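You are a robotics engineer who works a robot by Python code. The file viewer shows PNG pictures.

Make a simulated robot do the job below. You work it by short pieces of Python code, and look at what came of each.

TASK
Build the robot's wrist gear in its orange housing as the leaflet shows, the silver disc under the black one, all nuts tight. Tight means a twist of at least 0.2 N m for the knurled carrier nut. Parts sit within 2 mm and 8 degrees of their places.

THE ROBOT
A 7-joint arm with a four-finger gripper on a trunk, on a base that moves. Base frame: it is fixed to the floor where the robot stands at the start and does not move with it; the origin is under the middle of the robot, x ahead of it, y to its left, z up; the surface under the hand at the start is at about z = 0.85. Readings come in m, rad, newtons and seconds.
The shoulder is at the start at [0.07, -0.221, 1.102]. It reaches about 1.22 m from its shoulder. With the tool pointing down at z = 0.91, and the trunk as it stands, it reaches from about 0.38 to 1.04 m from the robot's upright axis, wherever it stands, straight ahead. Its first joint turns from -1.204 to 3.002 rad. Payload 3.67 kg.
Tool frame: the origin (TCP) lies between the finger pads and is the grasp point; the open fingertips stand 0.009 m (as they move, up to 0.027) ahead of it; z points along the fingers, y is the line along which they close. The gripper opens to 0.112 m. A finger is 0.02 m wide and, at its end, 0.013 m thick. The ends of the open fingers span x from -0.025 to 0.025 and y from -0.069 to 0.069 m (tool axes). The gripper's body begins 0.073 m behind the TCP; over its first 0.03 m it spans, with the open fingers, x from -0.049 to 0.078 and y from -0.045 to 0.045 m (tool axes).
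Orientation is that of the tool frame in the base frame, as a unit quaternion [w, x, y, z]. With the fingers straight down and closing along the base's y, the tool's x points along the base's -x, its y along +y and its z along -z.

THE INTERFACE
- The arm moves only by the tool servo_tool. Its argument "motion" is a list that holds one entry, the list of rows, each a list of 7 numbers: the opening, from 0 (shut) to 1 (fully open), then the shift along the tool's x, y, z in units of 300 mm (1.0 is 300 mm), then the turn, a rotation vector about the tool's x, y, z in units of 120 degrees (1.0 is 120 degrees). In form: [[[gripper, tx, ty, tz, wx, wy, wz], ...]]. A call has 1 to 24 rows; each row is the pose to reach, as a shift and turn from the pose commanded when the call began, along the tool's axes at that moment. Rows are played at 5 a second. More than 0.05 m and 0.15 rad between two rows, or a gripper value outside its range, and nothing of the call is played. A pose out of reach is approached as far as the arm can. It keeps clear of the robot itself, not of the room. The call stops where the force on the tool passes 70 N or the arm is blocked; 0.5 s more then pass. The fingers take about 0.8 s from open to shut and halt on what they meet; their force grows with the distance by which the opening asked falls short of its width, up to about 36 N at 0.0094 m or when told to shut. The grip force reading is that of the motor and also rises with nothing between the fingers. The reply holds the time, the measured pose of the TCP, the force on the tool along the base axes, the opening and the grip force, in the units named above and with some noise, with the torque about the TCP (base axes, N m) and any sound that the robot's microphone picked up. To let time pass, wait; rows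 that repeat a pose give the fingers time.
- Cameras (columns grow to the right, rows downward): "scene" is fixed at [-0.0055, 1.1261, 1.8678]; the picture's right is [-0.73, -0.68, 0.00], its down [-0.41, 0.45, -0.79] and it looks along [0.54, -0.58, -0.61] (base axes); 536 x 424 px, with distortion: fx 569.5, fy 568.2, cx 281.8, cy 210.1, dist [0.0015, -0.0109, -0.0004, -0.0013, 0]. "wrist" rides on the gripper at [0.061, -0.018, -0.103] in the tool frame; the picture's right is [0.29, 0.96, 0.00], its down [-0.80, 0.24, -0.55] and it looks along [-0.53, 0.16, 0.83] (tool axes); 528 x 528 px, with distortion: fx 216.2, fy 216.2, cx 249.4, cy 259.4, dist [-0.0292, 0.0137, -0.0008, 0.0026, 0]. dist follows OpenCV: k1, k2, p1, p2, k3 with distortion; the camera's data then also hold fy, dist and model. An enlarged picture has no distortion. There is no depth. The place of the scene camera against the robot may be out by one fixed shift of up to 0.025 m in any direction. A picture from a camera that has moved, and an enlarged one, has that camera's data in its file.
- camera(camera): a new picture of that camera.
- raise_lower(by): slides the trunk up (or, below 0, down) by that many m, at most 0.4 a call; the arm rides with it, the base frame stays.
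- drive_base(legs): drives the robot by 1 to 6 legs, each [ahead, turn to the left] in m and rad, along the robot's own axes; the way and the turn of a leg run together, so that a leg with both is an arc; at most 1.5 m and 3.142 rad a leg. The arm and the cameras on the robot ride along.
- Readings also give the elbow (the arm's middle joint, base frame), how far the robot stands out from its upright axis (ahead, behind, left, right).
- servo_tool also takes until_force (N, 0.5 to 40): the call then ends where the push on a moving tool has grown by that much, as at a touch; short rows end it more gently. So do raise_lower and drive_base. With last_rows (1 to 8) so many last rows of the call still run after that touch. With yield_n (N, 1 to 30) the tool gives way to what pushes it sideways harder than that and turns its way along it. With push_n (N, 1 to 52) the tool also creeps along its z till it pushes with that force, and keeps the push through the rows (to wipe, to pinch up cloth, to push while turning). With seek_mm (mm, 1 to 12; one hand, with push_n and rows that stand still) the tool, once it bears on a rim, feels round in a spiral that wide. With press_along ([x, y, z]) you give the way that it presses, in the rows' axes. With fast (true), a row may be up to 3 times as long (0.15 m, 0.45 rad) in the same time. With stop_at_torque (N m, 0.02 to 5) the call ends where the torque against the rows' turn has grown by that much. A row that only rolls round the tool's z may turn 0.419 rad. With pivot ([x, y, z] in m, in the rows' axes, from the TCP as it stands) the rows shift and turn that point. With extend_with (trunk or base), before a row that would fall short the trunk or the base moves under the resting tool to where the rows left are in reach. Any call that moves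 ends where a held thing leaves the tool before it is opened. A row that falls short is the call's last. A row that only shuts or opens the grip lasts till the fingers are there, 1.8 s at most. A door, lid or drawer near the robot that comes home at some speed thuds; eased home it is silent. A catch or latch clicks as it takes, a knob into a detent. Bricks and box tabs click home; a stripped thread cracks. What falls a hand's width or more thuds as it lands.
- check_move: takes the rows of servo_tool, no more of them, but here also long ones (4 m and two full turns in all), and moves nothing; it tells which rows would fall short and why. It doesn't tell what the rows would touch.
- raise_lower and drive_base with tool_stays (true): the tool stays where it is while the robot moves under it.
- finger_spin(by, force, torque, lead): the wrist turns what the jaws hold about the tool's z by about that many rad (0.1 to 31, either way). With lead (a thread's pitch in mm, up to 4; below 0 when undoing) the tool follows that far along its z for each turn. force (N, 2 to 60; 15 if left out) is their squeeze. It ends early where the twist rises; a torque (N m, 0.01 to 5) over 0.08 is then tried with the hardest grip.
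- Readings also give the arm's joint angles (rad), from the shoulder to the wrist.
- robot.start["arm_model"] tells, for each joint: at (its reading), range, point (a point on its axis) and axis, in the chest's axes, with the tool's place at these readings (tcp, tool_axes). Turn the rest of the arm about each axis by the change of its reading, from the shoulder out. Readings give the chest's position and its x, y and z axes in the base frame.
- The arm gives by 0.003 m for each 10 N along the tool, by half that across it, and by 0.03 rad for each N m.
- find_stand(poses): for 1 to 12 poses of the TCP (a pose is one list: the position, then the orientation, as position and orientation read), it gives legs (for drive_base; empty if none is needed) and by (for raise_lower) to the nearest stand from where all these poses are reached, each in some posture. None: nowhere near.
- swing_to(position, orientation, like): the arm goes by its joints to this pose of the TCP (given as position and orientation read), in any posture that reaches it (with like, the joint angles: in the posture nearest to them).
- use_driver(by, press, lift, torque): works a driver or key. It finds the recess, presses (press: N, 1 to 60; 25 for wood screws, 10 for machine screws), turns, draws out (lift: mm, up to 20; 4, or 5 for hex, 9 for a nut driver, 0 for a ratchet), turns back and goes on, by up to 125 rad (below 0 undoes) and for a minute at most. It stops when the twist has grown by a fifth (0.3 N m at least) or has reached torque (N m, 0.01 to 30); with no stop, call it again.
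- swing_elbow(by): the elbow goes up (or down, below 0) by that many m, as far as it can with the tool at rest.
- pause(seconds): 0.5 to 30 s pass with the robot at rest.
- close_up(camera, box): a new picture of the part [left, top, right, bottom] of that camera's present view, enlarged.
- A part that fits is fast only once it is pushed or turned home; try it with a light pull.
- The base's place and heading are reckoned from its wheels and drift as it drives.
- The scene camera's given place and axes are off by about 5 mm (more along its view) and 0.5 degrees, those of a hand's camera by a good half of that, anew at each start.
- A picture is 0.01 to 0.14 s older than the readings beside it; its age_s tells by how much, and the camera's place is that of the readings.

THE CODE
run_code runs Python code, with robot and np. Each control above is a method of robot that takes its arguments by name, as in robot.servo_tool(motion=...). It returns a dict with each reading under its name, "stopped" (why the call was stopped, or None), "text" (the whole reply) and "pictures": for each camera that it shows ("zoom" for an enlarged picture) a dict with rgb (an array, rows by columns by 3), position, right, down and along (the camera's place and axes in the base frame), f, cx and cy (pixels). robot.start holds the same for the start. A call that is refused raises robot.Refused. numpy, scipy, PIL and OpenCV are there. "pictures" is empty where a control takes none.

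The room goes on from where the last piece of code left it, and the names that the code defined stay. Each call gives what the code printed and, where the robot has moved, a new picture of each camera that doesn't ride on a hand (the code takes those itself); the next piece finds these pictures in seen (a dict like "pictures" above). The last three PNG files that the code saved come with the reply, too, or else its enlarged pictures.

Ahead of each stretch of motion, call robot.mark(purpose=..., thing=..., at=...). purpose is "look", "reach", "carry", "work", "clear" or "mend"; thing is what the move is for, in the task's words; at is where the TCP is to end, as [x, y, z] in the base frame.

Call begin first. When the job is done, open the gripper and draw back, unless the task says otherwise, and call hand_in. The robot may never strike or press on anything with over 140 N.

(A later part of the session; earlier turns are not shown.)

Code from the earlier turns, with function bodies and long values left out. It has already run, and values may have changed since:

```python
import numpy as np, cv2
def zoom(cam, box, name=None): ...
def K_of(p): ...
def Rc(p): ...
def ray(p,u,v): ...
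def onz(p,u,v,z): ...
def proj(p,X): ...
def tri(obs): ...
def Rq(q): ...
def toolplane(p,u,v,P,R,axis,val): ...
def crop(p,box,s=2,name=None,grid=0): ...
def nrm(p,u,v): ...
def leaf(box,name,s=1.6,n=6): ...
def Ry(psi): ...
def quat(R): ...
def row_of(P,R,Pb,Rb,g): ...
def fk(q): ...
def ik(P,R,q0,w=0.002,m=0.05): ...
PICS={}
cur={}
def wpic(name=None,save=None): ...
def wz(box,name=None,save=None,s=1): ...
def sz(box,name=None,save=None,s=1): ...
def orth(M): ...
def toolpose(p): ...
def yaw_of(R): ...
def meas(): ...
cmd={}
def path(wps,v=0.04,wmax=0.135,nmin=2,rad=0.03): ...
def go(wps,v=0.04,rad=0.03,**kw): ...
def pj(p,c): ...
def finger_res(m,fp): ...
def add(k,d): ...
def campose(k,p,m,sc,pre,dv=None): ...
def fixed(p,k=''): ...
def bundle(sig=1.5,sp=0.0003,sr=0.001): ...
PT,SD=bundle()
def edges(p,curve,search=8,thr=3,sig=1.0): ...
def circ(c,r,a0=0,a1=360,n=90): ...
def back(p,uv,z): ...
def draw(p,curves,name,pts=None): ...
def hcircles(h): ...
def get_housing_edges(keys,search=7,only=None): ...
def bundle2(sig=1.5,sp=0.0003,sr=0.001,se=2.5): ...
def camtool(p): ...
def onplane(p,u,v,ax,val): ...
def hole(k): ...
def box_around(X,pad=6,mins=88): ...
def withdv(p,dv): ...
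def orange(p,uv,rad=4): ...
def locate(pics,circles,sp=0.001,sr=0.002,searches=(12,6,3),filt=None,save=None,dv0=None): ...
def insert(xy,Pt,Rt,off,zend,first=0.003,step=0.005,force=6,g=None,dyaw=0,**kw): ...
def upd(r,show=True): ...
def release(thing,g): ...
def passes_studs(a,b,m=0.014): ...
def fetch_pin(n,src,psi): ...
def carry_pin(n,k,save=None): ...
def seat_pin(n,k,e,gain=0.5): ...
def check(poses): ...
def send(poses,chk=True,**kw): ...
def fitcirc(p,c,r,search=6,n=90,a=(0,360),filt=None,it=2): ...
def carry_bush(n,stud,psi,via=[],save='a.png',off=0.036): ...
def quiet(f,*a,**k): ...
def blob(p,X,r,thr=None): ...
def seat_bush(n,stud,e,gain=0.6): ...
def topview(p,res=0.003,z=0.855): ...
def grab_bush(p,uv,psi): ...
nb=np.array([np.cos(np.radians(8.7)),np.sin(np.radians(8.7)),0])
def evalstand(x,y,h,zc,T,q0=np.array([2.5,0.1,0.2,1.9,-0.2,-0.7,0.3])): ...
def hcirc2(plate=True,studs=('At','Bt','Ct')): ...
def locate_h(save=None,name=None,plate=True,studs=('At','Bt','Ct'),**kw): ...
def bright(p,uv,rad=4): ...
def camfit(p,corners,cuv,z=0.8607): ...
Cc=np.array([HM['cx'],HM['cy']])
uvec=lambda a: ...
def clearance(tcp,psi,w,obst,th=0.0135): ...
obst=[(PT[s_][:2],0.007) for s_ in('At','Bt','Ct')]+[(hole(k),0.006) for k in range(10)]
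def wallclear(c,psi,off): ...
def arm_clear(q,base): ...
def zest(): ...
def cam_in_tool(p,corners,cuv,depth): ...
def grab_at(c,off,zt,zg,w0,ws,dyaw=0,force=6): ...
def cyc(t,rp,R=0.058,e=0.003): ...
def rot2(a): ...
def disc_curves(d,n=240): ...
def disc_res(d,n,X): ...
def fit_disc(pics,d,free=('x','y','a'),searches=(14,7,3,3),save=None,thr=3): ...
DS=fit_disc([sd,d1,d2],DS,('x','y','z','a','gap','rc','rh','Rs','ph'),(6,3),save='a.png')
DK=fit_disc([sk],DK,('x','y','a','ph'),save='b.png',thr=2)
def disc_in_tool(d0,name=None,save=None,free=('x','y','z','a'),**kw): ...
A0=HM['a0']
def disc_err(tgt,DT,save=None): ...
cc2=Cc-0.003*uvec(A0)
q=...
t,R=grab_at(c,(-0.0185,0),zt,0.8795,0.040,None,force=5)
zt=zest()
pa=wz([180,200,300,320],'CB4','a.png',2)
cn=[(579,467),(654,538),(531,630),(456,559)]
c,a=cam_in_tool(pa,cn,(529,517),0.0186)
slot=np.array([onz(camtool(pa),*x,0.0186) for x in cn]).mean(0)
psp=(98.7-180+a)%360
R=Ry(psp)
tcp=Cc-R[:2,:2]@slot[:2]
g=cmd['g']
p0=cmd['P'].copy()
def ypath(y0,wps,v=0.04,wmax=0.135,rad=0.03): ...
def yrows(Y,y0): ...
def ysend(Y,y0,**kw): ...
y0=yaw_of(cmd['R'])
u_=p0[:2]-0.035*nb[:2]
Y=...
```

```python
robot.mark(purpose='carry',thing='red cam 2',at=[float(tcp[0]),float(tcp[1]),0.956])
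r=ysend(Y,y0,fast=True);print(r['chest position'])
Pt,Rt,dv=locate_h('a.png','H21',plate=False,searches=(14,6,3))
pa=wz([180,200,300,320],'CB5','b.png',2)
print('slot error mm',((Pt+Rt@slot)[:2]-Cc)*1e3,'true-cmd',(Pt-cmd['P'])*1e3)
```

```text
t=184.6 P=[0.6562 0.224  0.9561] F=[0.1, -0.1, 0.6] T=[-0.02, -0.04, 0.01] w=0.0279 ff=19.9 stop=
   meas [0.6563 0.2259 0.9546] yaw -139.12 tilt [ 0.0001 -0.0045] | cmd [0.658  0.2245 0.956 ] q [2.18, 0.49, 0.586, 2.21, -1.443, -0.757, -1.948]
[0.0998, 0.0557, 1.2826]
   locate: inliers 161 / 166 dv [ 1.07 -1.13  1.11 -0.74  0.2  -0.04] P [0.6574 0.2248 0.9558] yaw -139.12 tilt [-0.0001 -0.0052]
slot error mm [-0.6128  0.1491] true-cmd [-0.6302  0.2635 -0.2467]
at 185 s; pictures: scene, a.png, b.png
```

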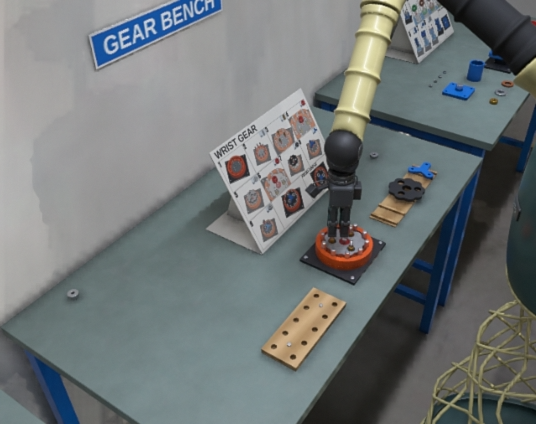

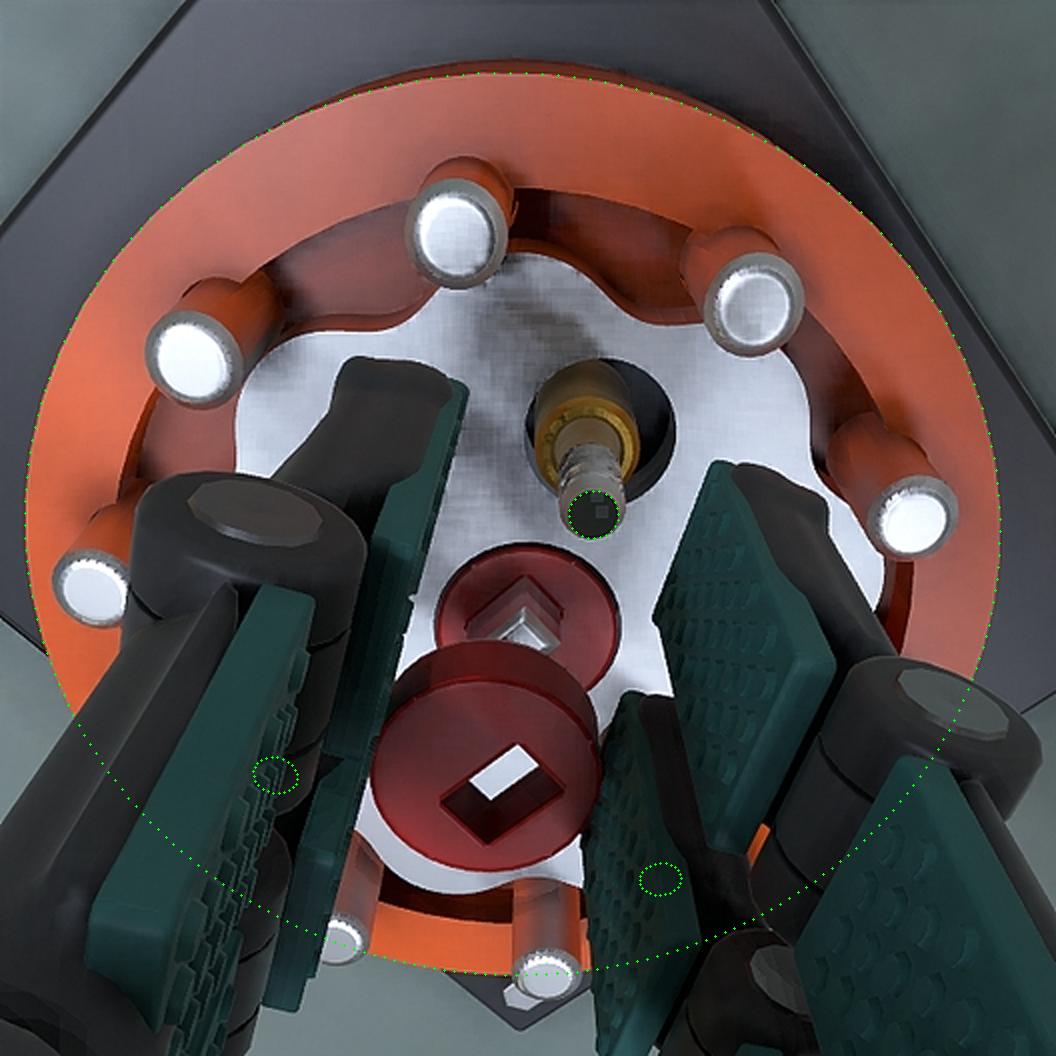

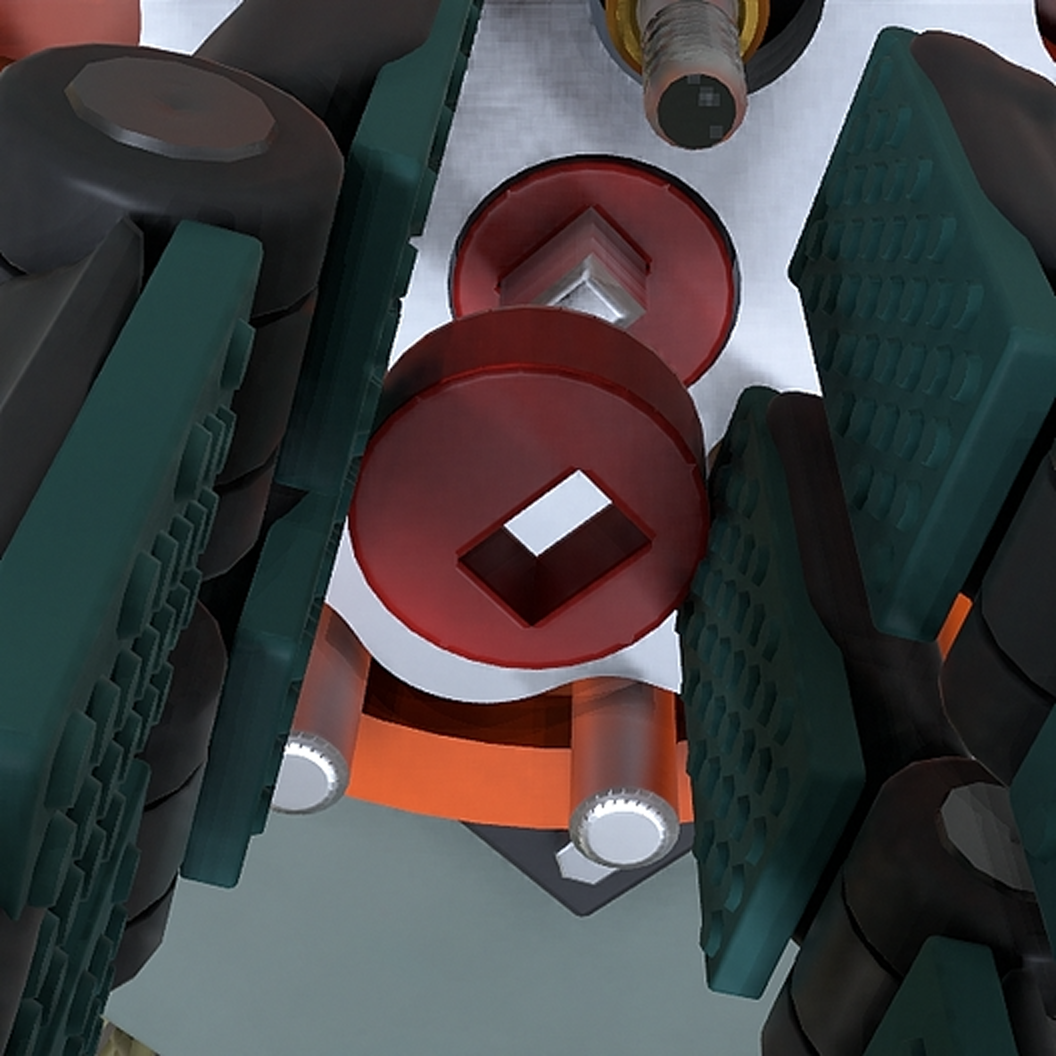

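```python
g_=fixed(sz([330,218,358,246],'G11',None,2),'G11')
ct=Pt+Rt@[c[0],c[1],0.0186]
draw(g_,[circ(ct,0.014,n=70)[:,0],circ(ct-[0,0,0.0092],0.014,n=70)[:,0],circ(PT['Ct'],0.003,n=20)[:,0],circ(PT['Bt'],0.003,n=20)[:,0]],'a.png')
```

```text
at 185 s; pictures: a.png
```

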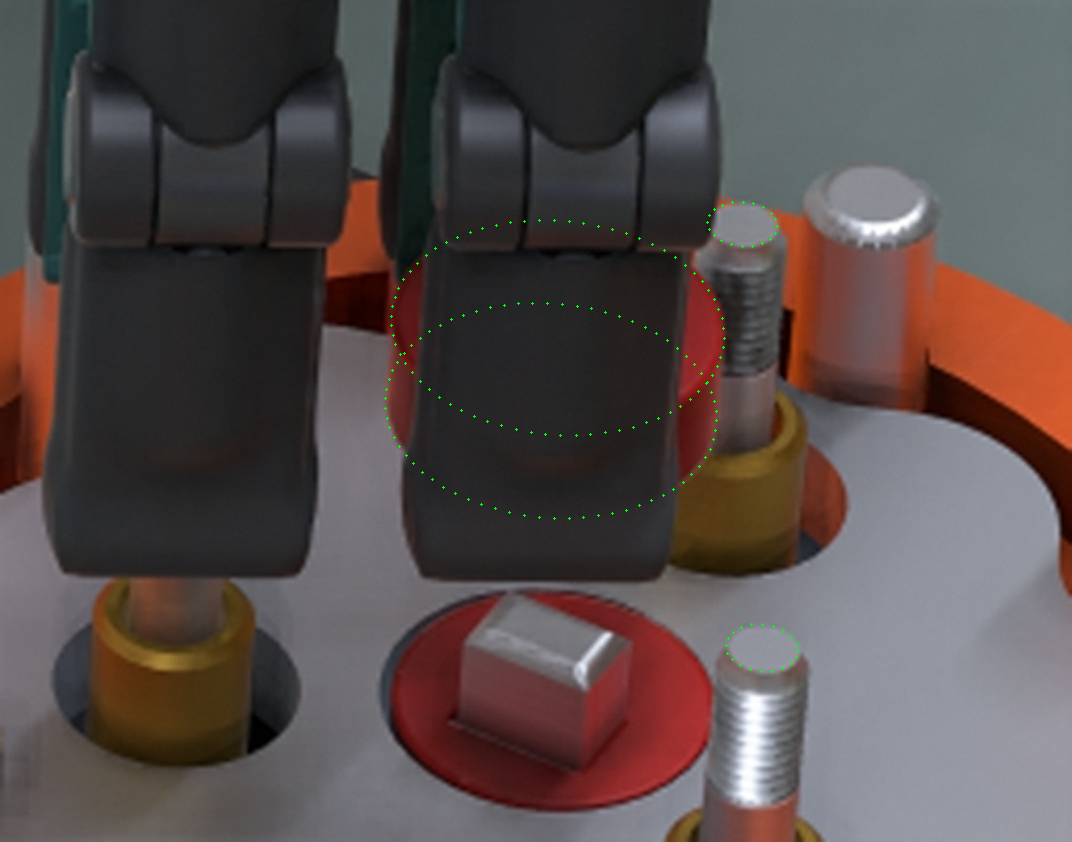

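```python
err=(Pt+Rt@slot)[:2]-Cc;t=np.r_[cmd['P'][:2]-0.7*err,0]
robot.mark(purpose='carry',thing='red cam 2',at=[float(t[0]),float(t[1]),0.918])
r=send([(t+[0,0,z],cmd['R'],cmd['g']) for z in [0.951,0.944,0.937,0.932,0.9298]],until_force=6)
Pt,Rt,dv=locate_h(None,'H22',plate=False,searches=(8,4,3))
err=(Pt+Rt@slot)[:2]-Cc;print('slot error mm',err*1e3,'true-cmd',(Pt-cmd['P'])*1e3)
assert not r['stopped']
t=np.r_[cmd['P'][:2]-0.8*err,0]
robot.mark(purpose='work',thing='red cam 2',at=[float(t[0]),float(t[1]),0.918])
r=send([(t+[0,0,z],cmd['R'],cmd['g']) for z in [0.929,0.9275,0.9255,0.923,0.9205,0.9185,0.9172]],until_force=9)
Pt,Rt,dv=locate_h(None,'H22',plate=False,searches=(8,4,3))
pa=wz([180,200,300,320],'CB6','b.png',2)
print('slot error mm',((Pt+Rt@slot)[:2]-Cc)*1e3,'true-cmd',(Pt-cmd['P'])*1e3)
```

```text
t=186.0 P=[0.6573 0.2242 0.9299] F=[0.1, -0.1, -0.7] T=[0.0, 0.01, -0.01] w=0.0279 ff=19.5 stop=
   meas [0.658  0.2239 0.9286] yaw -139.29 tilt [-0.0018 -0.0038] | cmd [0.6585 0.2244 0.9298] q [2.14, 0.468, 0.565, 2.194, -1.489, -0.723, -1.915]
   locate: inliers 149 / 156 dv [ 0.42  1.2   1.16 -1.1  -0.17  0.01] P [0.6584 0.2251 0.9297] yaw -139.29 tilt [-0.0017 -0.0049]
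slot error mm [0.2952 0.4963] true-cmd [-0.0773  0.6686 -0.0708]
t=187.6 P=[0.6568 0.2235 0.9191] F=[-0.3, 1.2, 4.4] T=[0.0, 0.06, 0.0] w=0.0279 ff=20.0 stop=
   meas [0.6587 0.2231 0.9181] yaw -139.19 tilt [-0.0026 -0.0039] | cmd [0.6582 0.224  0.9172] q [2.115, 0.468, 0.564, 2.187, -1.517, -0.717, -1.899]
   locate: inliers 161 / 167 dv [-0.5   0.98  0.29 -0.64  0.02 -0.14] P [0.6582 0.2241 0.9184] yaw -139.20 tilt [-0.0027 -0.0045]
slot error mm [ 0.0969 -0.5107] true-cmd [-0.0451  0.0733  1.1954]
at 188 s; pictures: scene, b.png
```

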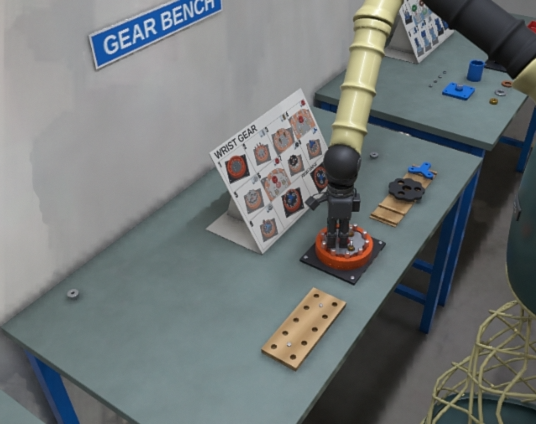

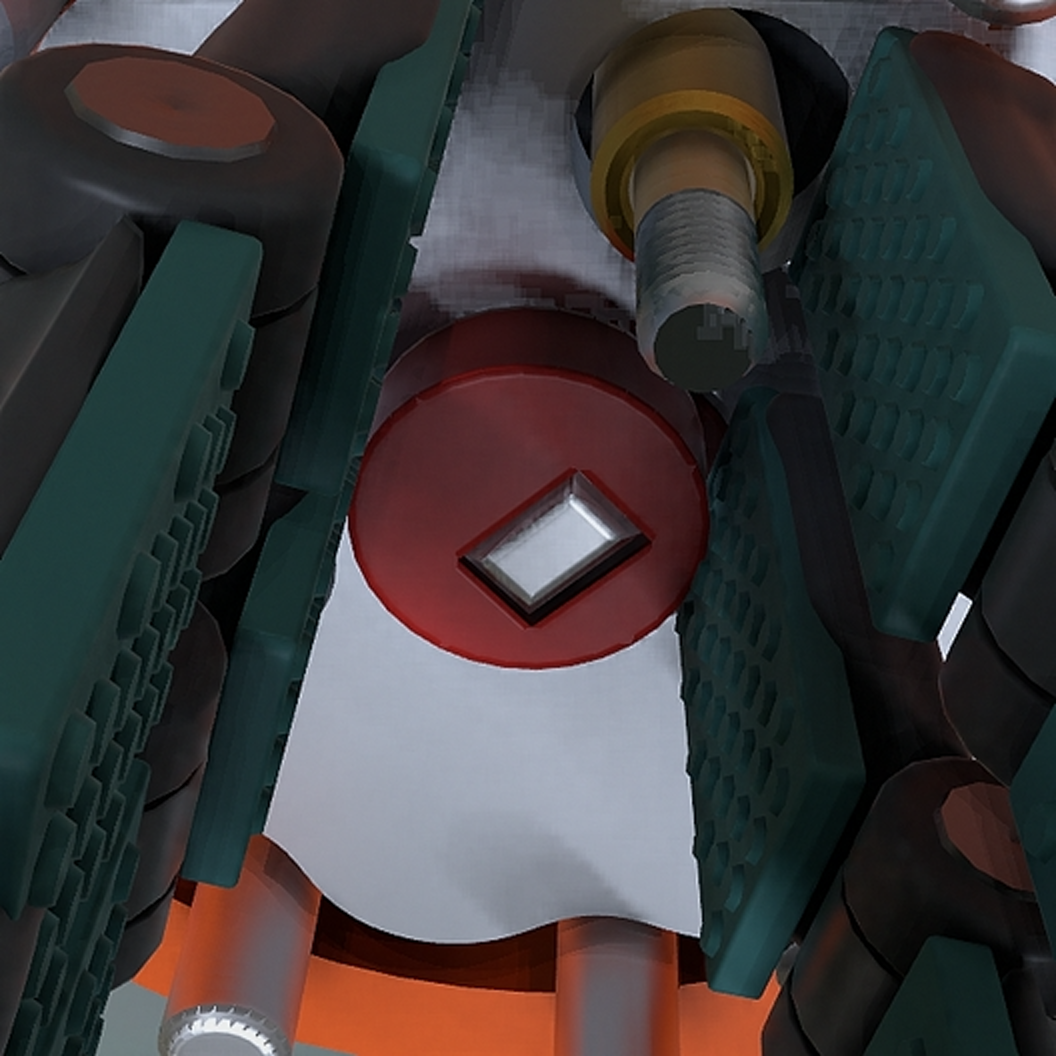

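```python
release('red cam 2',0.0315)
psg=DK['a']+270;y0=yaw_of(cmd['R'])%360;p0=cmd['P'].copy()
tK=np.array([DK['x'],DK['y']])-Ry(psg)[:2,:2]@[0,-0.0008];print(psg,y0,tK)
Y=ypath(y0,[([p0[0],p0[1],0.978],y0,0.0315),([tK[0],tK[1]+0.02,0.945],psg,0.112),([tK[0],tK[1],0.925],psg,0.112),([tK[0],tK[1],0.897],psg,0.112)],v=0.034,wmax=0.135,rad=0.018)
tx=robot.check_move(motion=[yrows(Y,y0)])['text'];print(len(Y),tx);assert tx.startswith('every')
robot.mark(purpose='reach',thing='black disc',at=[float(tK[0]),float(tK[1]),0.877])
r=ysend(Y,y0)
DTK=disc_in_tool(dict(DS,x=0.,y=-0.0008,z=zest()-0.8722,a=90.,ph=20.),save='a.png',thr=2)
sz([311,216,379,276],None,'b.png',2)
wz(box_around(np.array([[0.63,-0.29,0.87],[0.73,-0.19,0.87],[0.63,-0.19,0.87],[0.73,-0.29,0.87]])),'Y1','c.png',2)
```

```text
t=188.2 P=[0.6567 0.2253 0.9163] F=[0.3, 0.2, 0.8] T=[0.05, -0.02, 0.03] w=0.032 ff=0.3 stop=
    ['mean force: [-0.77, -0.21, 2.09]']
   meas [0.6575 0.2229 0.9167] yaw -139.27 tilt [-0.0021 -0.002 ] | cmd [0.6582 0.224  0.9172] q [2.115, 0.468, 0.562, 2.187, -1.52, -0.716, -1.897]
123.75875436185373 220.80986423713654 [ 0.6643 -0.1224]
18 every row is in reach
t=192.3 P=[ 0.6629 -0.1227  0.8966] F=[0.0, 0.9, -0.2] T=[0.01, 0.01, 0.0] w=0.1101 ff=0.0 stop=
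   meas [ 0.6642 -0.1237  0.8973] yaw 123.81 tilt [-0.0028  0.0004] | cmd [ 0.6643 -0.1224  0.897 ] q [2.672, 1.037, -0.279, 2.412, -1.85, -0.693, -0.616]
   disc {'x': -0.00125, 'y': -0.00231, 'z': 0.02595, 'a': 90.1393, 'ph': 20.0, 'gap': 0.00062, 'rc': 0.01451, 'rh': 0.01069, 'Rs': 0.03204} inl 401 / 419
at 192 s; pictures: scene, a.png, b.png, c.png
```

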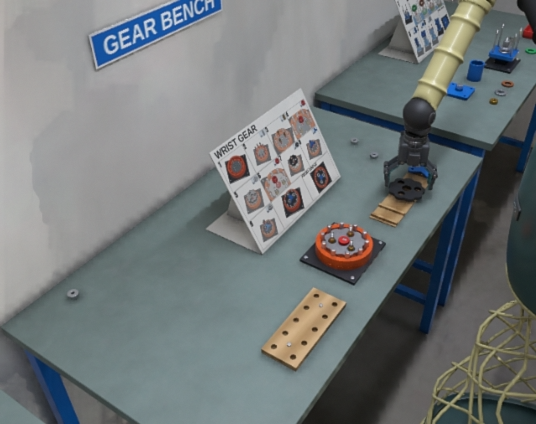

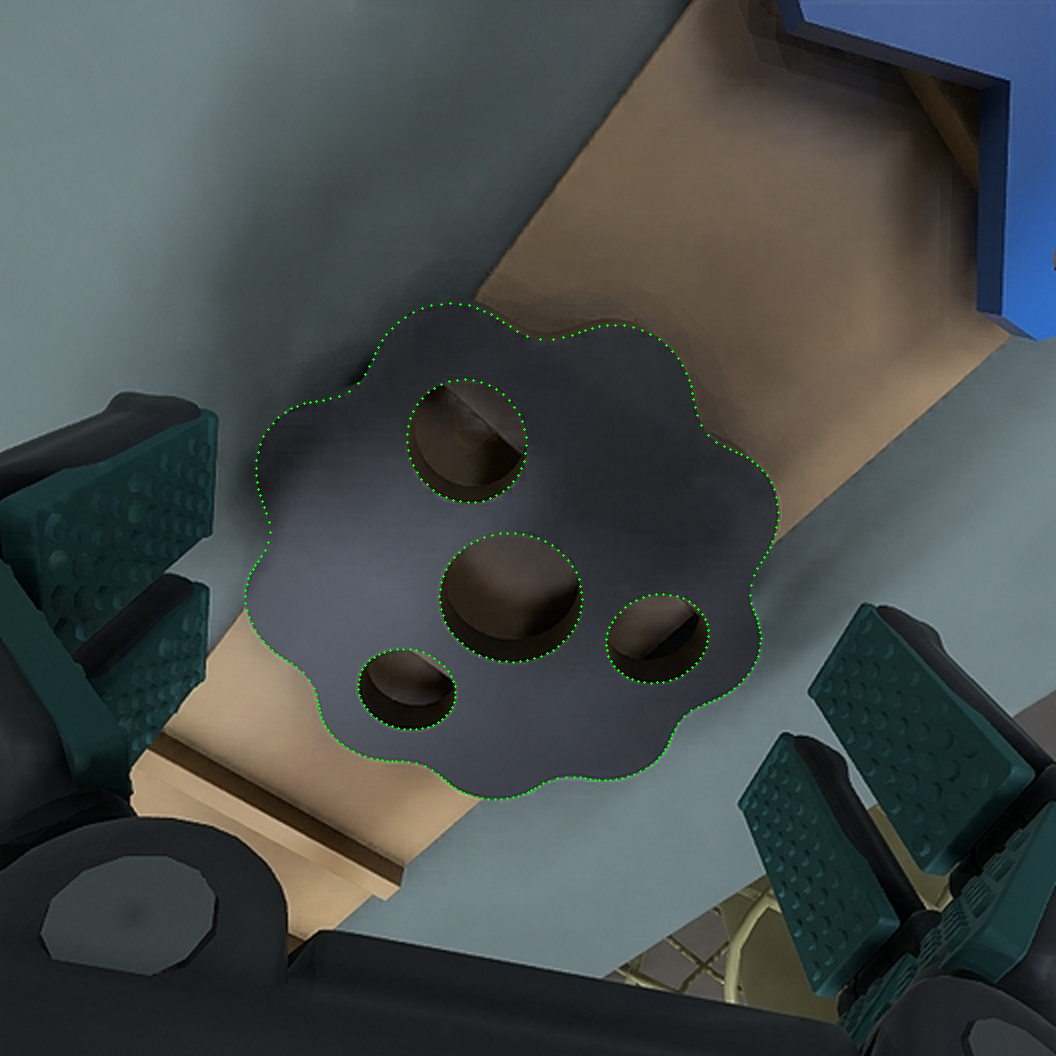

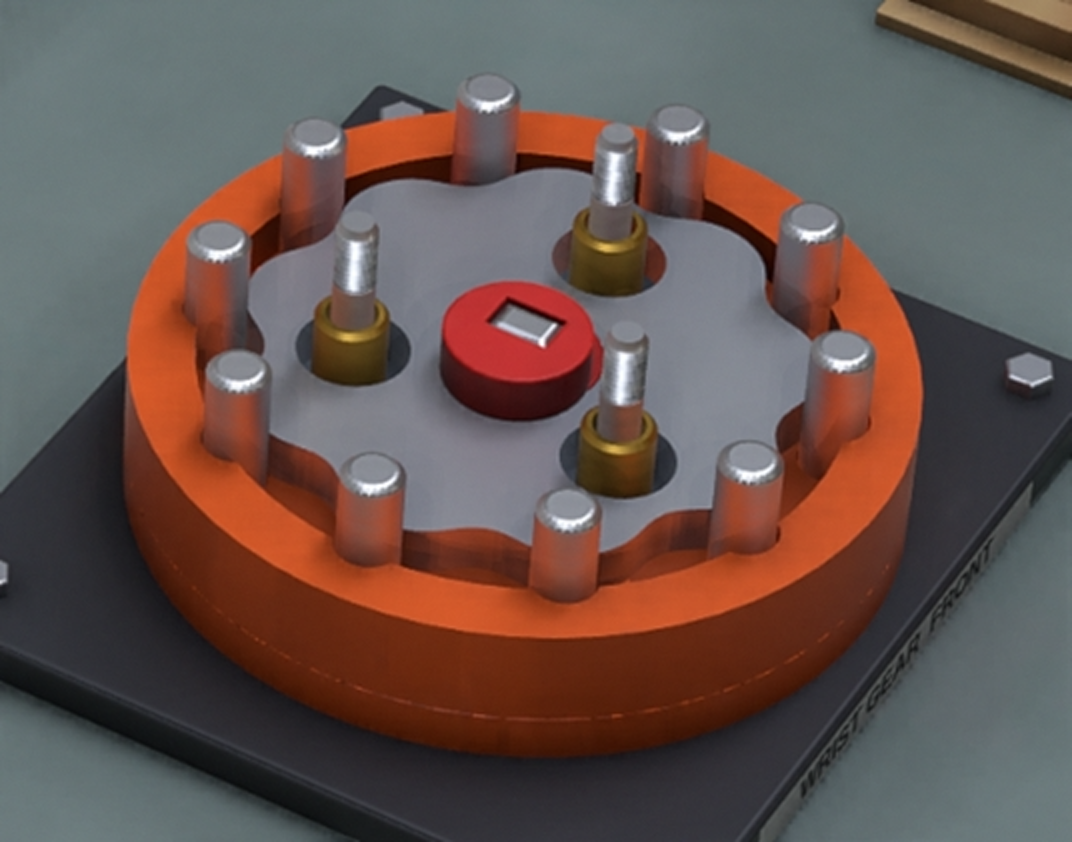

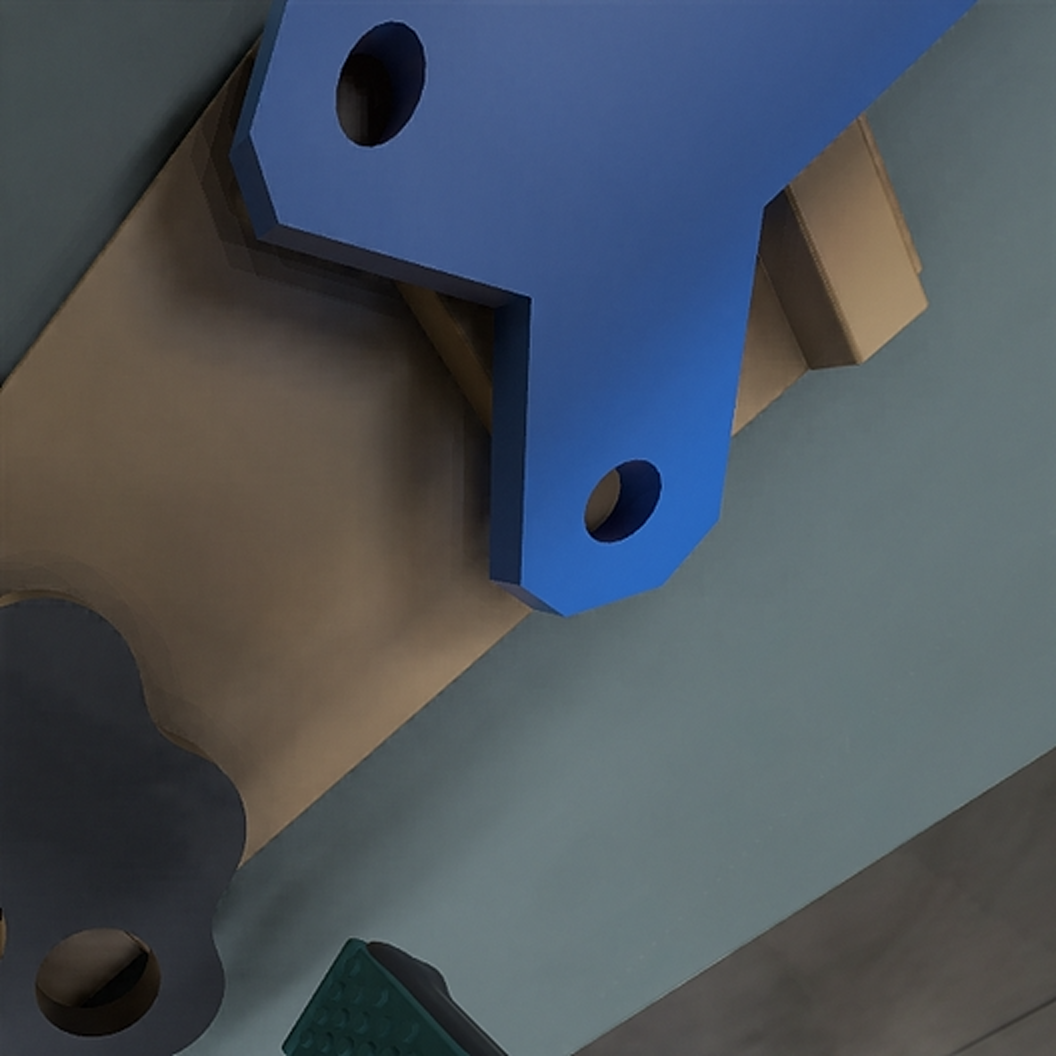

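```python
dd=cmd['R']@np.array([0.9*DTK['x'],0.9*(DTK['y']+0.0008),DTK['z']-0.0052]);t=cmd['P']+dd;R=cmd['R']
r=send([(t+[0,0,dz],R,0.112) for dz in [0.016,0.009,0.003,0]],until_force=6)
DTK=disc_in_tool(dict(DTK,x=0.,y=-0.0008,z=0.005),thr=2)
assert not r['stopped'] and abs(DTK['x'])<0.0015 and 0.003<DTK['z']<0.0062
r=send([(t,R,g_) for g_ in [0.107,0.103,0.099]])
DTK=disc_in_tool(DTK,save='a.png',thr=2)
```

```text
t=193.8 P=[ 0.6644 -0.1213  0.8769] F=[-0.3, 1.5, -0.1] T=[0.01, 0.0, 0.01] w=0.1101 ff=0.0 stop=
   meas [ 0.6649 -0.1214  0.8749] yaw 123.91 tilt [-0.0046  0.0004] | cmd [ 0.6648 -0.1207  0.8763] q [2.595, 1.066, -0.23, 2.393, -1.904, -0.703, -0.581]
   disc {'x': -3e-05, 'y': -0.00025, 'z': 0.0046, 'a': 90.1653, 'ph': 20.0, 'gap': 0.00062, 'rc': 0.01451, 'rh': 0.01069, 'Rs': 0.03204} inl 397 / 425
t=194.8 P=[ 0.6645 -0.1214  0.8775] F=[-1.3, -1.2, 1.3] T=[0.04, -0.16, -0.03] w=0.1056 ff=21.2 stop=
    ['mean force: [-0.26, -0.91, 0.78]']
   meas [ 0.6642 -0.1197  0.8759] yaw 123.84 tilt [-0.0018 -0.0019] | cmd [ 0.6648 -0.1207  0.8763] q [2.595, 1.065, -0.229, 2.395, -1.908, -0.707, -0.574]
   disc {'x': 0.00017, 'y': -0.00086, 'z': 0.00508, 'a': 90.0147, 'ph': 20.0, 'gap': 0.00062, 'rc': 0.01451, 'rh': 0.01069, 'Rs': 0.03204} inl 396 / 417
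at 195 s; pictures: scene, a.png
```

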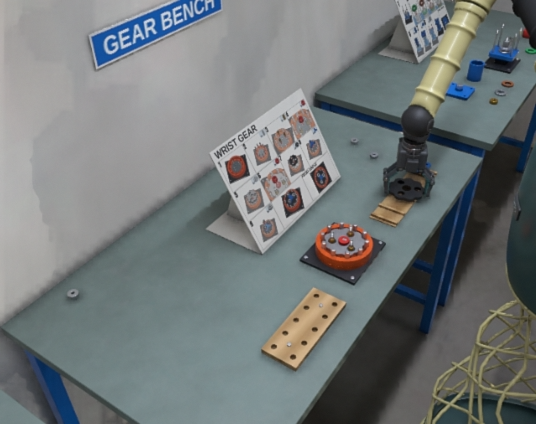

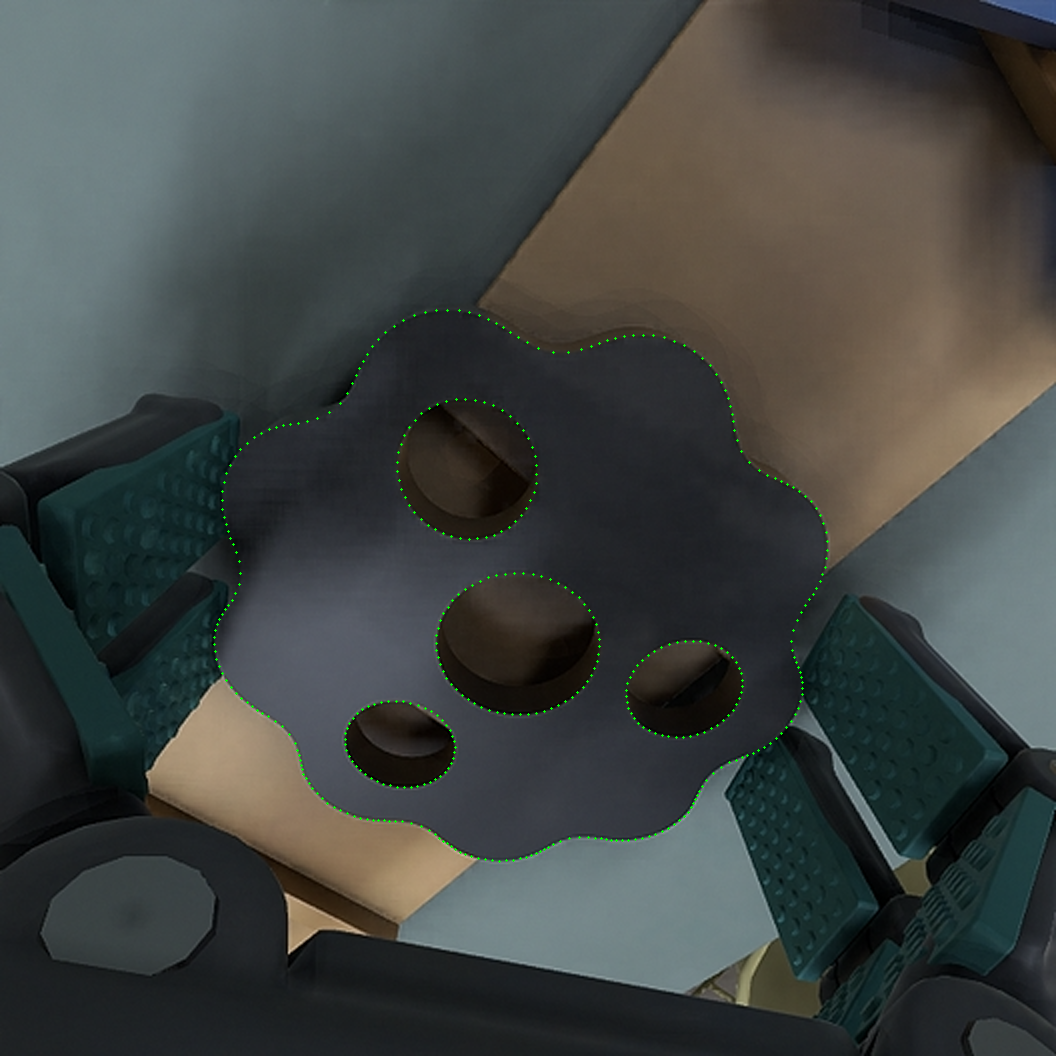

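```python
g_=fixed(sz([334,232,354,250],'G12',None,1),'G12');print('cam2 top',fitcirc(g_,np.r_[cc2,0.9002],0.0138,search=6),cc2)
tgtK=cc2.copy()
psp=A0+240-180+DTK['a'];R=Ry(psp);tcp=tgtK-R[:2,:2]@[DTK['x'],DTK['y']];g=cmd['g'];p0=cmd['P'].copy();print(psp,tcp)
robot.mark(purpose='carry',thing='black disc',at=[float(tcp[0]),float(tcp[1]),0.927])
r=go([([p0[0],p0[1],0.94],cmd['R'],g),([tcp[0],tcp[1],0.975],R,g),([tcp[0],tcp[1],0.927],R,g)],v=0.028,rad=0.025)
def disc_err(tgt,DT,save=None):
    Pt,Rt,dv=locate_h(None,'H19',plate=False,searches=(10,5,3))
    DT=disc_in_tool(DT,save=save,thr=2)
    c=Pt+Rt@[DT['x'],DT['y'],DT['z']];a=(180+yaw_of(Rt)-DT['a']-A0+60)%120-60
    print('   disc centre err mm',(c[:2]-tgt)*1e3,'top z',round(c[2],4),'angle err',round(a,2),'true-cmd',(Pt-cmd['P'])*1e3)
    return DT,c[:2]-tgt,a,Pt,Rt,dv
DTK,err,aerr,Pt,Rt,dv=disc_err(tgtK,DTK,'a.png')
sz([311,205,379,276],None,'b.png',2)
```

```text
cam2 top (array([0.6444, 0.212 , 0.9002]), np.float64(0.01391990473211963), 0.0472124350337751, 88) [0.6441 0.2124]
68.69519970465862 [0.6434 0.2129]
t=198.9 P=[0.6426 0.2139 0.9255] F=[-0.4, 0.1, -5.7] T=[-0.02, 0.01, 0.02] w=0.1056 ff=20.8 stop=
   meas [0.6438 0.2142 0.9252] yaw 68.71 tilt [-0.0005 -0.0007] | cmd [0.6434 0.2129 0.927 ] q [2.135, 0.478, 0.56, 2.232, -1.55, -0.719, 0.799]
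   locate: inliers 171 / 176 dv [ 0.2  -1.2   1.14 -1.12 -0.61  0.21] P [0.644  0.213  0.9263] yaw 68.72 tilt [ 0.0001 -0.0018]
   disc {'x': 0.00019, 'y': -0.00084, 'z': 0.00512, 'a': 90.01135, 'ph': 20.0, 'gap': 0.00062, 'rc': 0.01451, 'rh': 0.01069, 'Rs': 0.03204} inl 388 / 414
   disc centre err mm [0.5243 0.1518] top z 0.9212 angle err 0.03 true-cmd [ 0.551   0.1756 -0.7021]
at 199 s; pictures: scene, a.png, b.png
```

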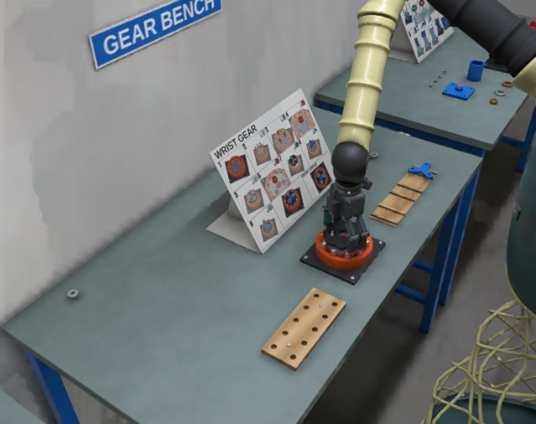

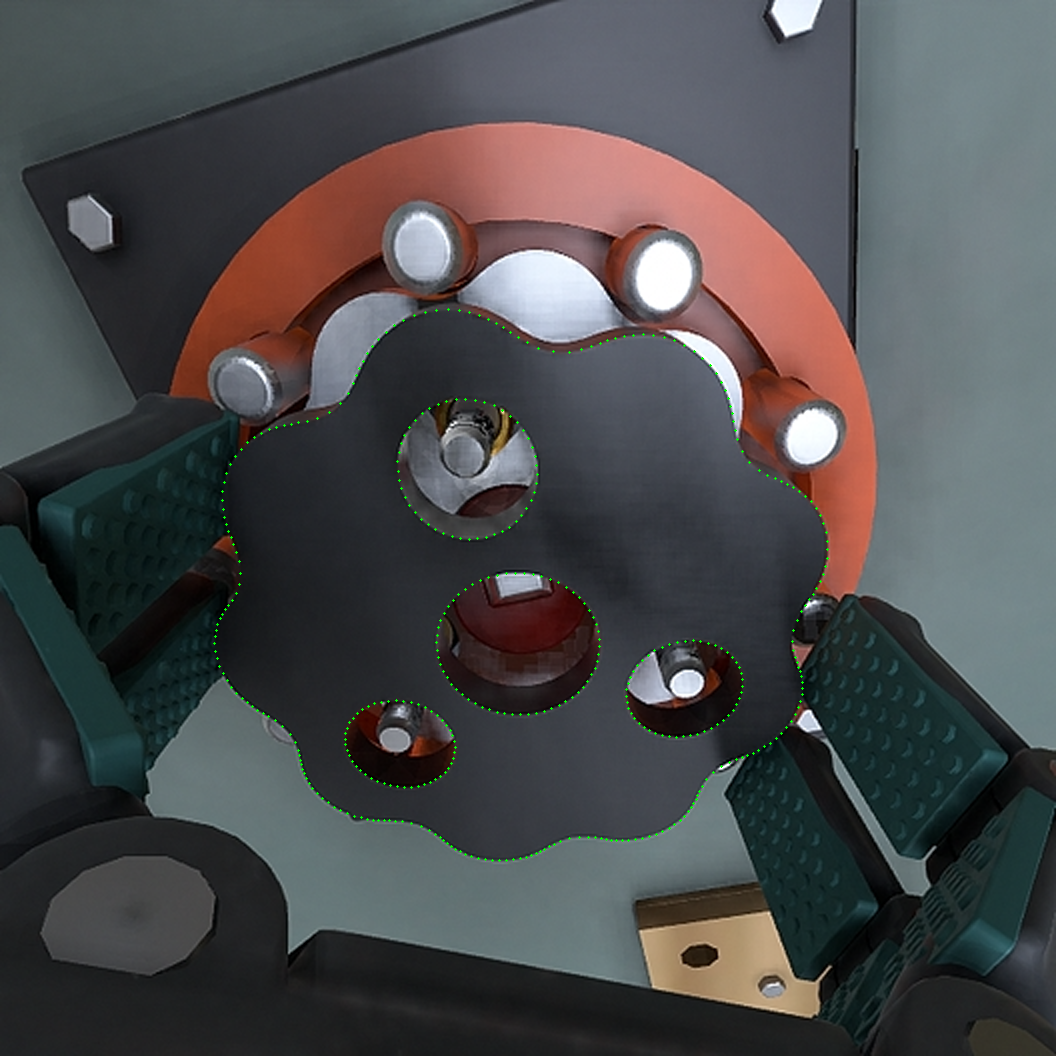

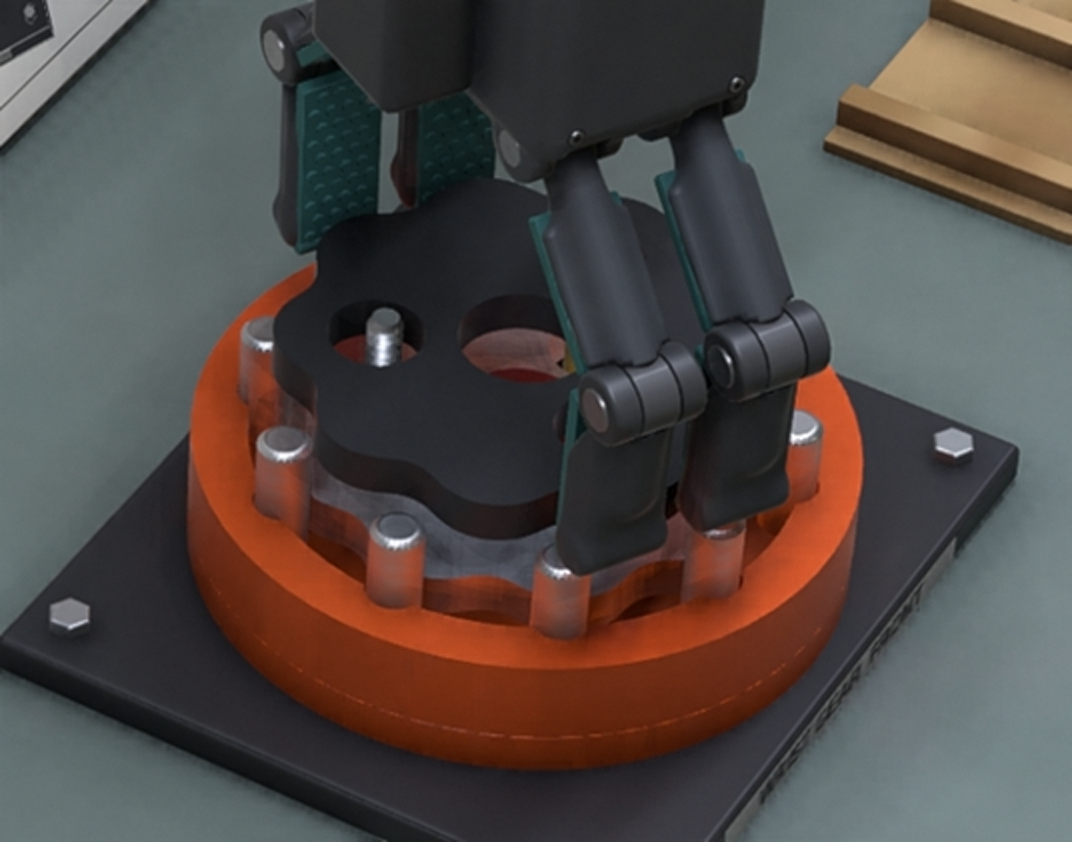

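```python
tgtK=cc2+[0.00015,-0.0002];err=err-[0.00015,-0.0002]
t=np.r_[cmd['P'][:2]-0.7*err,0];R=cmd['R']
robot.mark(purpose='work',thing='black disc',at=[float(t[0]),float(t[1]),0.921])
r=send([(t+[0,0,z],R,cmd['g']) for z in [0.9255,0.9235,0.922,0.9213]],until_force=6)
DTK,err,aerr,Pt,Rt,dv=disc_err(tgtK,DTK,'a.png')
```

```text
t=200.0 P=[0.6423 0.2125 0.9212] F=[-0.1, -0.1, -3.9] T=[0.03, 0.01, 0.01] w=0.1056 ff=21.0 stop=
   meas [0.6433 0.2138 0.9214] yaw 68.67 tilt [ 0.0027 -0.0019] | cmd [0.6431 0.2126 0.9213] q [2.128, 0.473, 0.555, 2.232, -1.562, -0.714, 0.81]
   locate: inliers 168 / 173 dv [-0.25 -1.31 -0.5  -0.73  1.11  0.75] P [0.6431 0.2125 0.9209] yaw 68.71 tilt [ 0.0016 -0.0026]
   disc {'x': 0.00019, 'y': -0.00084, 'z': 0.00512, 'a': 90.04209, 'ph': 20.0, 'gap': 0.00062, 'rc': 0.01451, 'rh': 0.01069, 'Rs': 0.03204} inl 370 / 412
   disc centre err mm [-0.4928 -0.1853] top z 0.9158 angle err -0.01 true-cmd [-0.0648 -0.1167 -0.402 ]
at 200 s; pictures: scene, a.png
```

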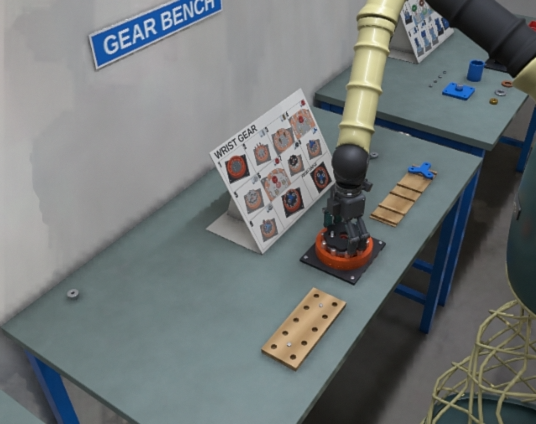

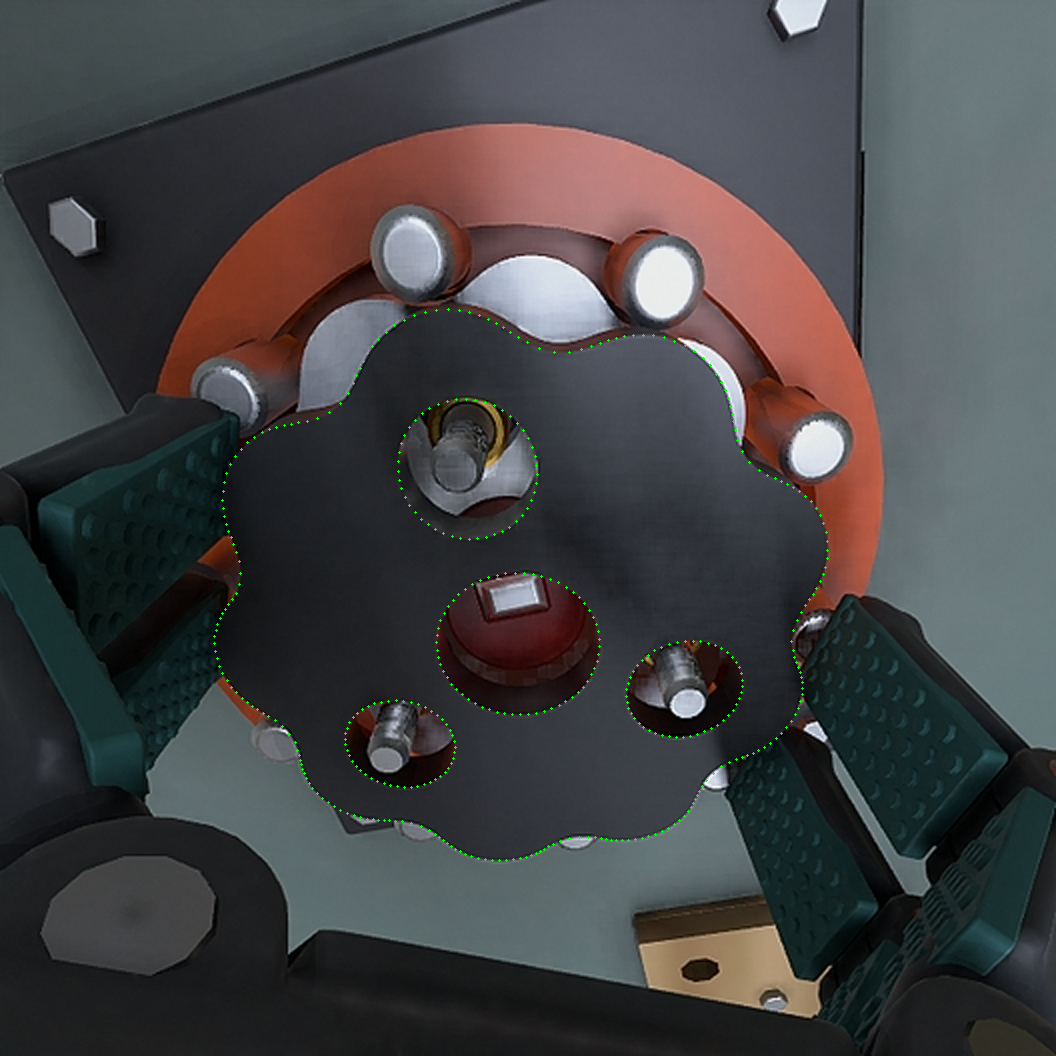

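```python
r=send([(cmd['P']+[0.0004,0.00015,0],cmd['R'],cmd['g'])])
DTK,err,aerr,Pt,Rt,dv=disc_err(tgtK,DTK)
assert np.linalg.norm(err)<0.0004
release('black disc',0.112)
Pt,Rt,dv=locate_h(None,'H20',plate=False,searches=(6,3))
q=withdv(PICS['H20'],dv)
dK=fit_disc([q],dict(DS,x=tgtK[0],y=tgtK[1],z=0.9004,a=A0,ph=20.),('x','y','z','a'),save='a.png',thr=2)
sz([311,205,379,276],None,'b.png',2)
```

```text
t=200.3 P=[0.6423 0.2125 0.9213] F=[-0.4, 0.5, -5.5] T=[0.0, 0.0, -0.01] w=0.1056 ff=20.5 stop=
   meas [0.6433 0.2138 0.9216] yaw 68.67 tilt [ 0.0028 -0.0015] | cmd [0.6435 0.2128 0.9213] q [2.128, 0.473, 0.555, 2.232, -1.562, -0.714, 0.81]
   locate: inliers 162 / 170 dv [-0.22 -1.26 -0.53 -0.36  1.1   0.66] P [0.6431 0.2125 0.9211] yaw 68.71 tilt [ 0.0018 -0.0019]
   disc {'x': 0.00018, 'y': -0.00085, 'z': 0.00513, 'a': 90.04069, 'ph': 20.0, 'gap': 0.00062, 'rc': 0.01451, 'rh': 0.01069, 'Rs': 0.03204} inl 372 / 411
   disc centre err mm [-0.4349 -0.1836] top z 0.916 angle err -0.01 true-cmd [-0.4136 -0.2756 -0.2094]
Traceback (most recent call last):
  File "code91", line 4, in <module>
    assert np.linalg.norm(err)<0.0004
           ^^^^^^^^^^^^^^^^^^^^^^^^^^
AssertionError
at 200 s; pictures: scene, 542_zoom.png, 543_zoom.png
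```

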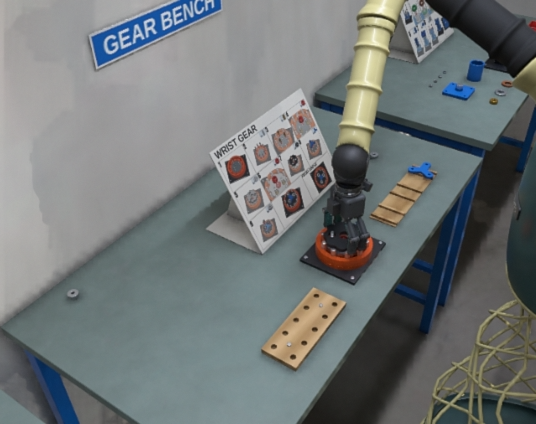

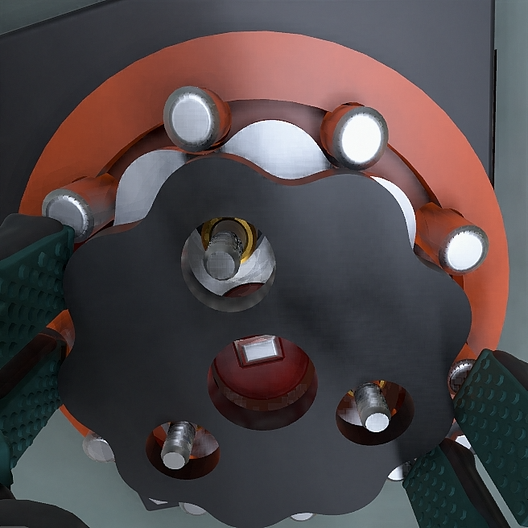

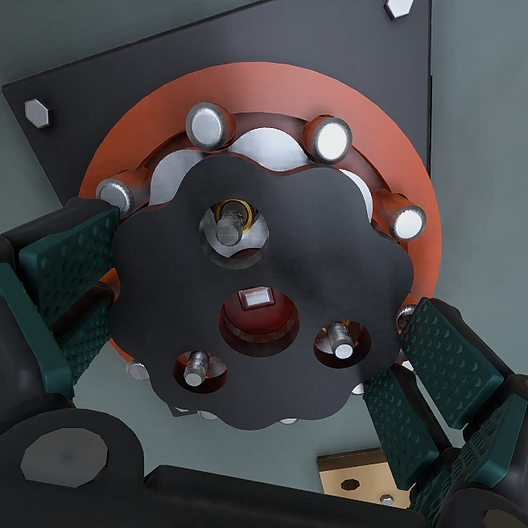

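```python
tt=cmd['P']+[0.00025,0.0001,0]
r=send([(tt,cmd['R'],cmd['g'])]*2)
DTK,err,aerr,Pt,Rt,dv=disc_err(tgtK,DTK)
assert np.linalg.norm(err)<0.00045
release('black disc',0.112)
Pt,Rt,dv=locate_h(None,'H20',plate=False,searches=(6,3))
q=withdv(PICS['H20'],dv)
dK=fit_disc([q],dict(DS,x=tgtK[0],y=tgtK[1],z=0.9004,a=A0,ph=20.),('x','y','z','a'),save='a.png',thr=2)
sz([311,205,379,276],None,'b.png',2)
```

```text
t=200.8 P=[0.6434 0.2125 0.9213] F=[-0.1, 0.1, -4.8] T=[0.0, -0.03, 0.02] w=0.1056 ff=21.0 stop=
   meas [0.643  0.2126 0.9209] yaw 68.78 tilt [ 0.001  -0.0011] | cmd [0.6438 0.2129 0.9213] q [2.128, 0.473, 0.555, 2.231, -1.56, -0.714, 0.808]
   locate: inliers 166 / 171 dv [ 0.65 -0.29  0.26 -0.53  0.06  0.04] P [0.6437 0.2123 0.9212] yaw 68.78 tilt [ 0.0009 -0.0017]
   disc {'x': 0.00018, 'y': -0.00084, 'z': 0.00513, 'a': 90.03918, 'ph': 20.0, 'gap': 0.00062, 'rc': 0.01451, 'rh': 0.01069, 'Rs': 0.03204} inl 366 / 402
   disc centre err mm [ 0.1174 -0.3626] top z 0.9161 angle err 0.06 true-cmd [-0.1048 -0.56   -0.1049]
t=201.6 P=[0.6417 0.2138 0.9205] F=[-0.4, 0.6, 0.4] T=[0.04, -0.02, -0.02] w=0.1121 ff=0.0 stop=
    ['mean force: [0.33, -0.13, -1.76]']
   meas [0.6429 0.2135 0.9206] yaw 68.86 tilt [-0.0005 -0.0009] | cmd [0.6438 0.2129 0.9213] q [2.128, 0.473, 0.555, 2.229, -1.559, -0.714, 0.805]
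   locate: inliers 227 / 240 dv [ 0.97 -0.51  0.79 -0.65 -0.96 -0.82] P [0.6439 0.213  0.9214] yaw 68.81 tilt [ 0.0005 -0.0016]
   disc {'x': 0.64462, 'y': 0.21268, 'z': 0.90031, 'a': -81.69832, 'ph': 20.0, 'gap': 0.00062, 'rc': 0.01451, 'rh': 0.01069, 'Rs': 0.03204} inl 383 / 401
at 202 s; pictures: scene, a.png, b.png
```

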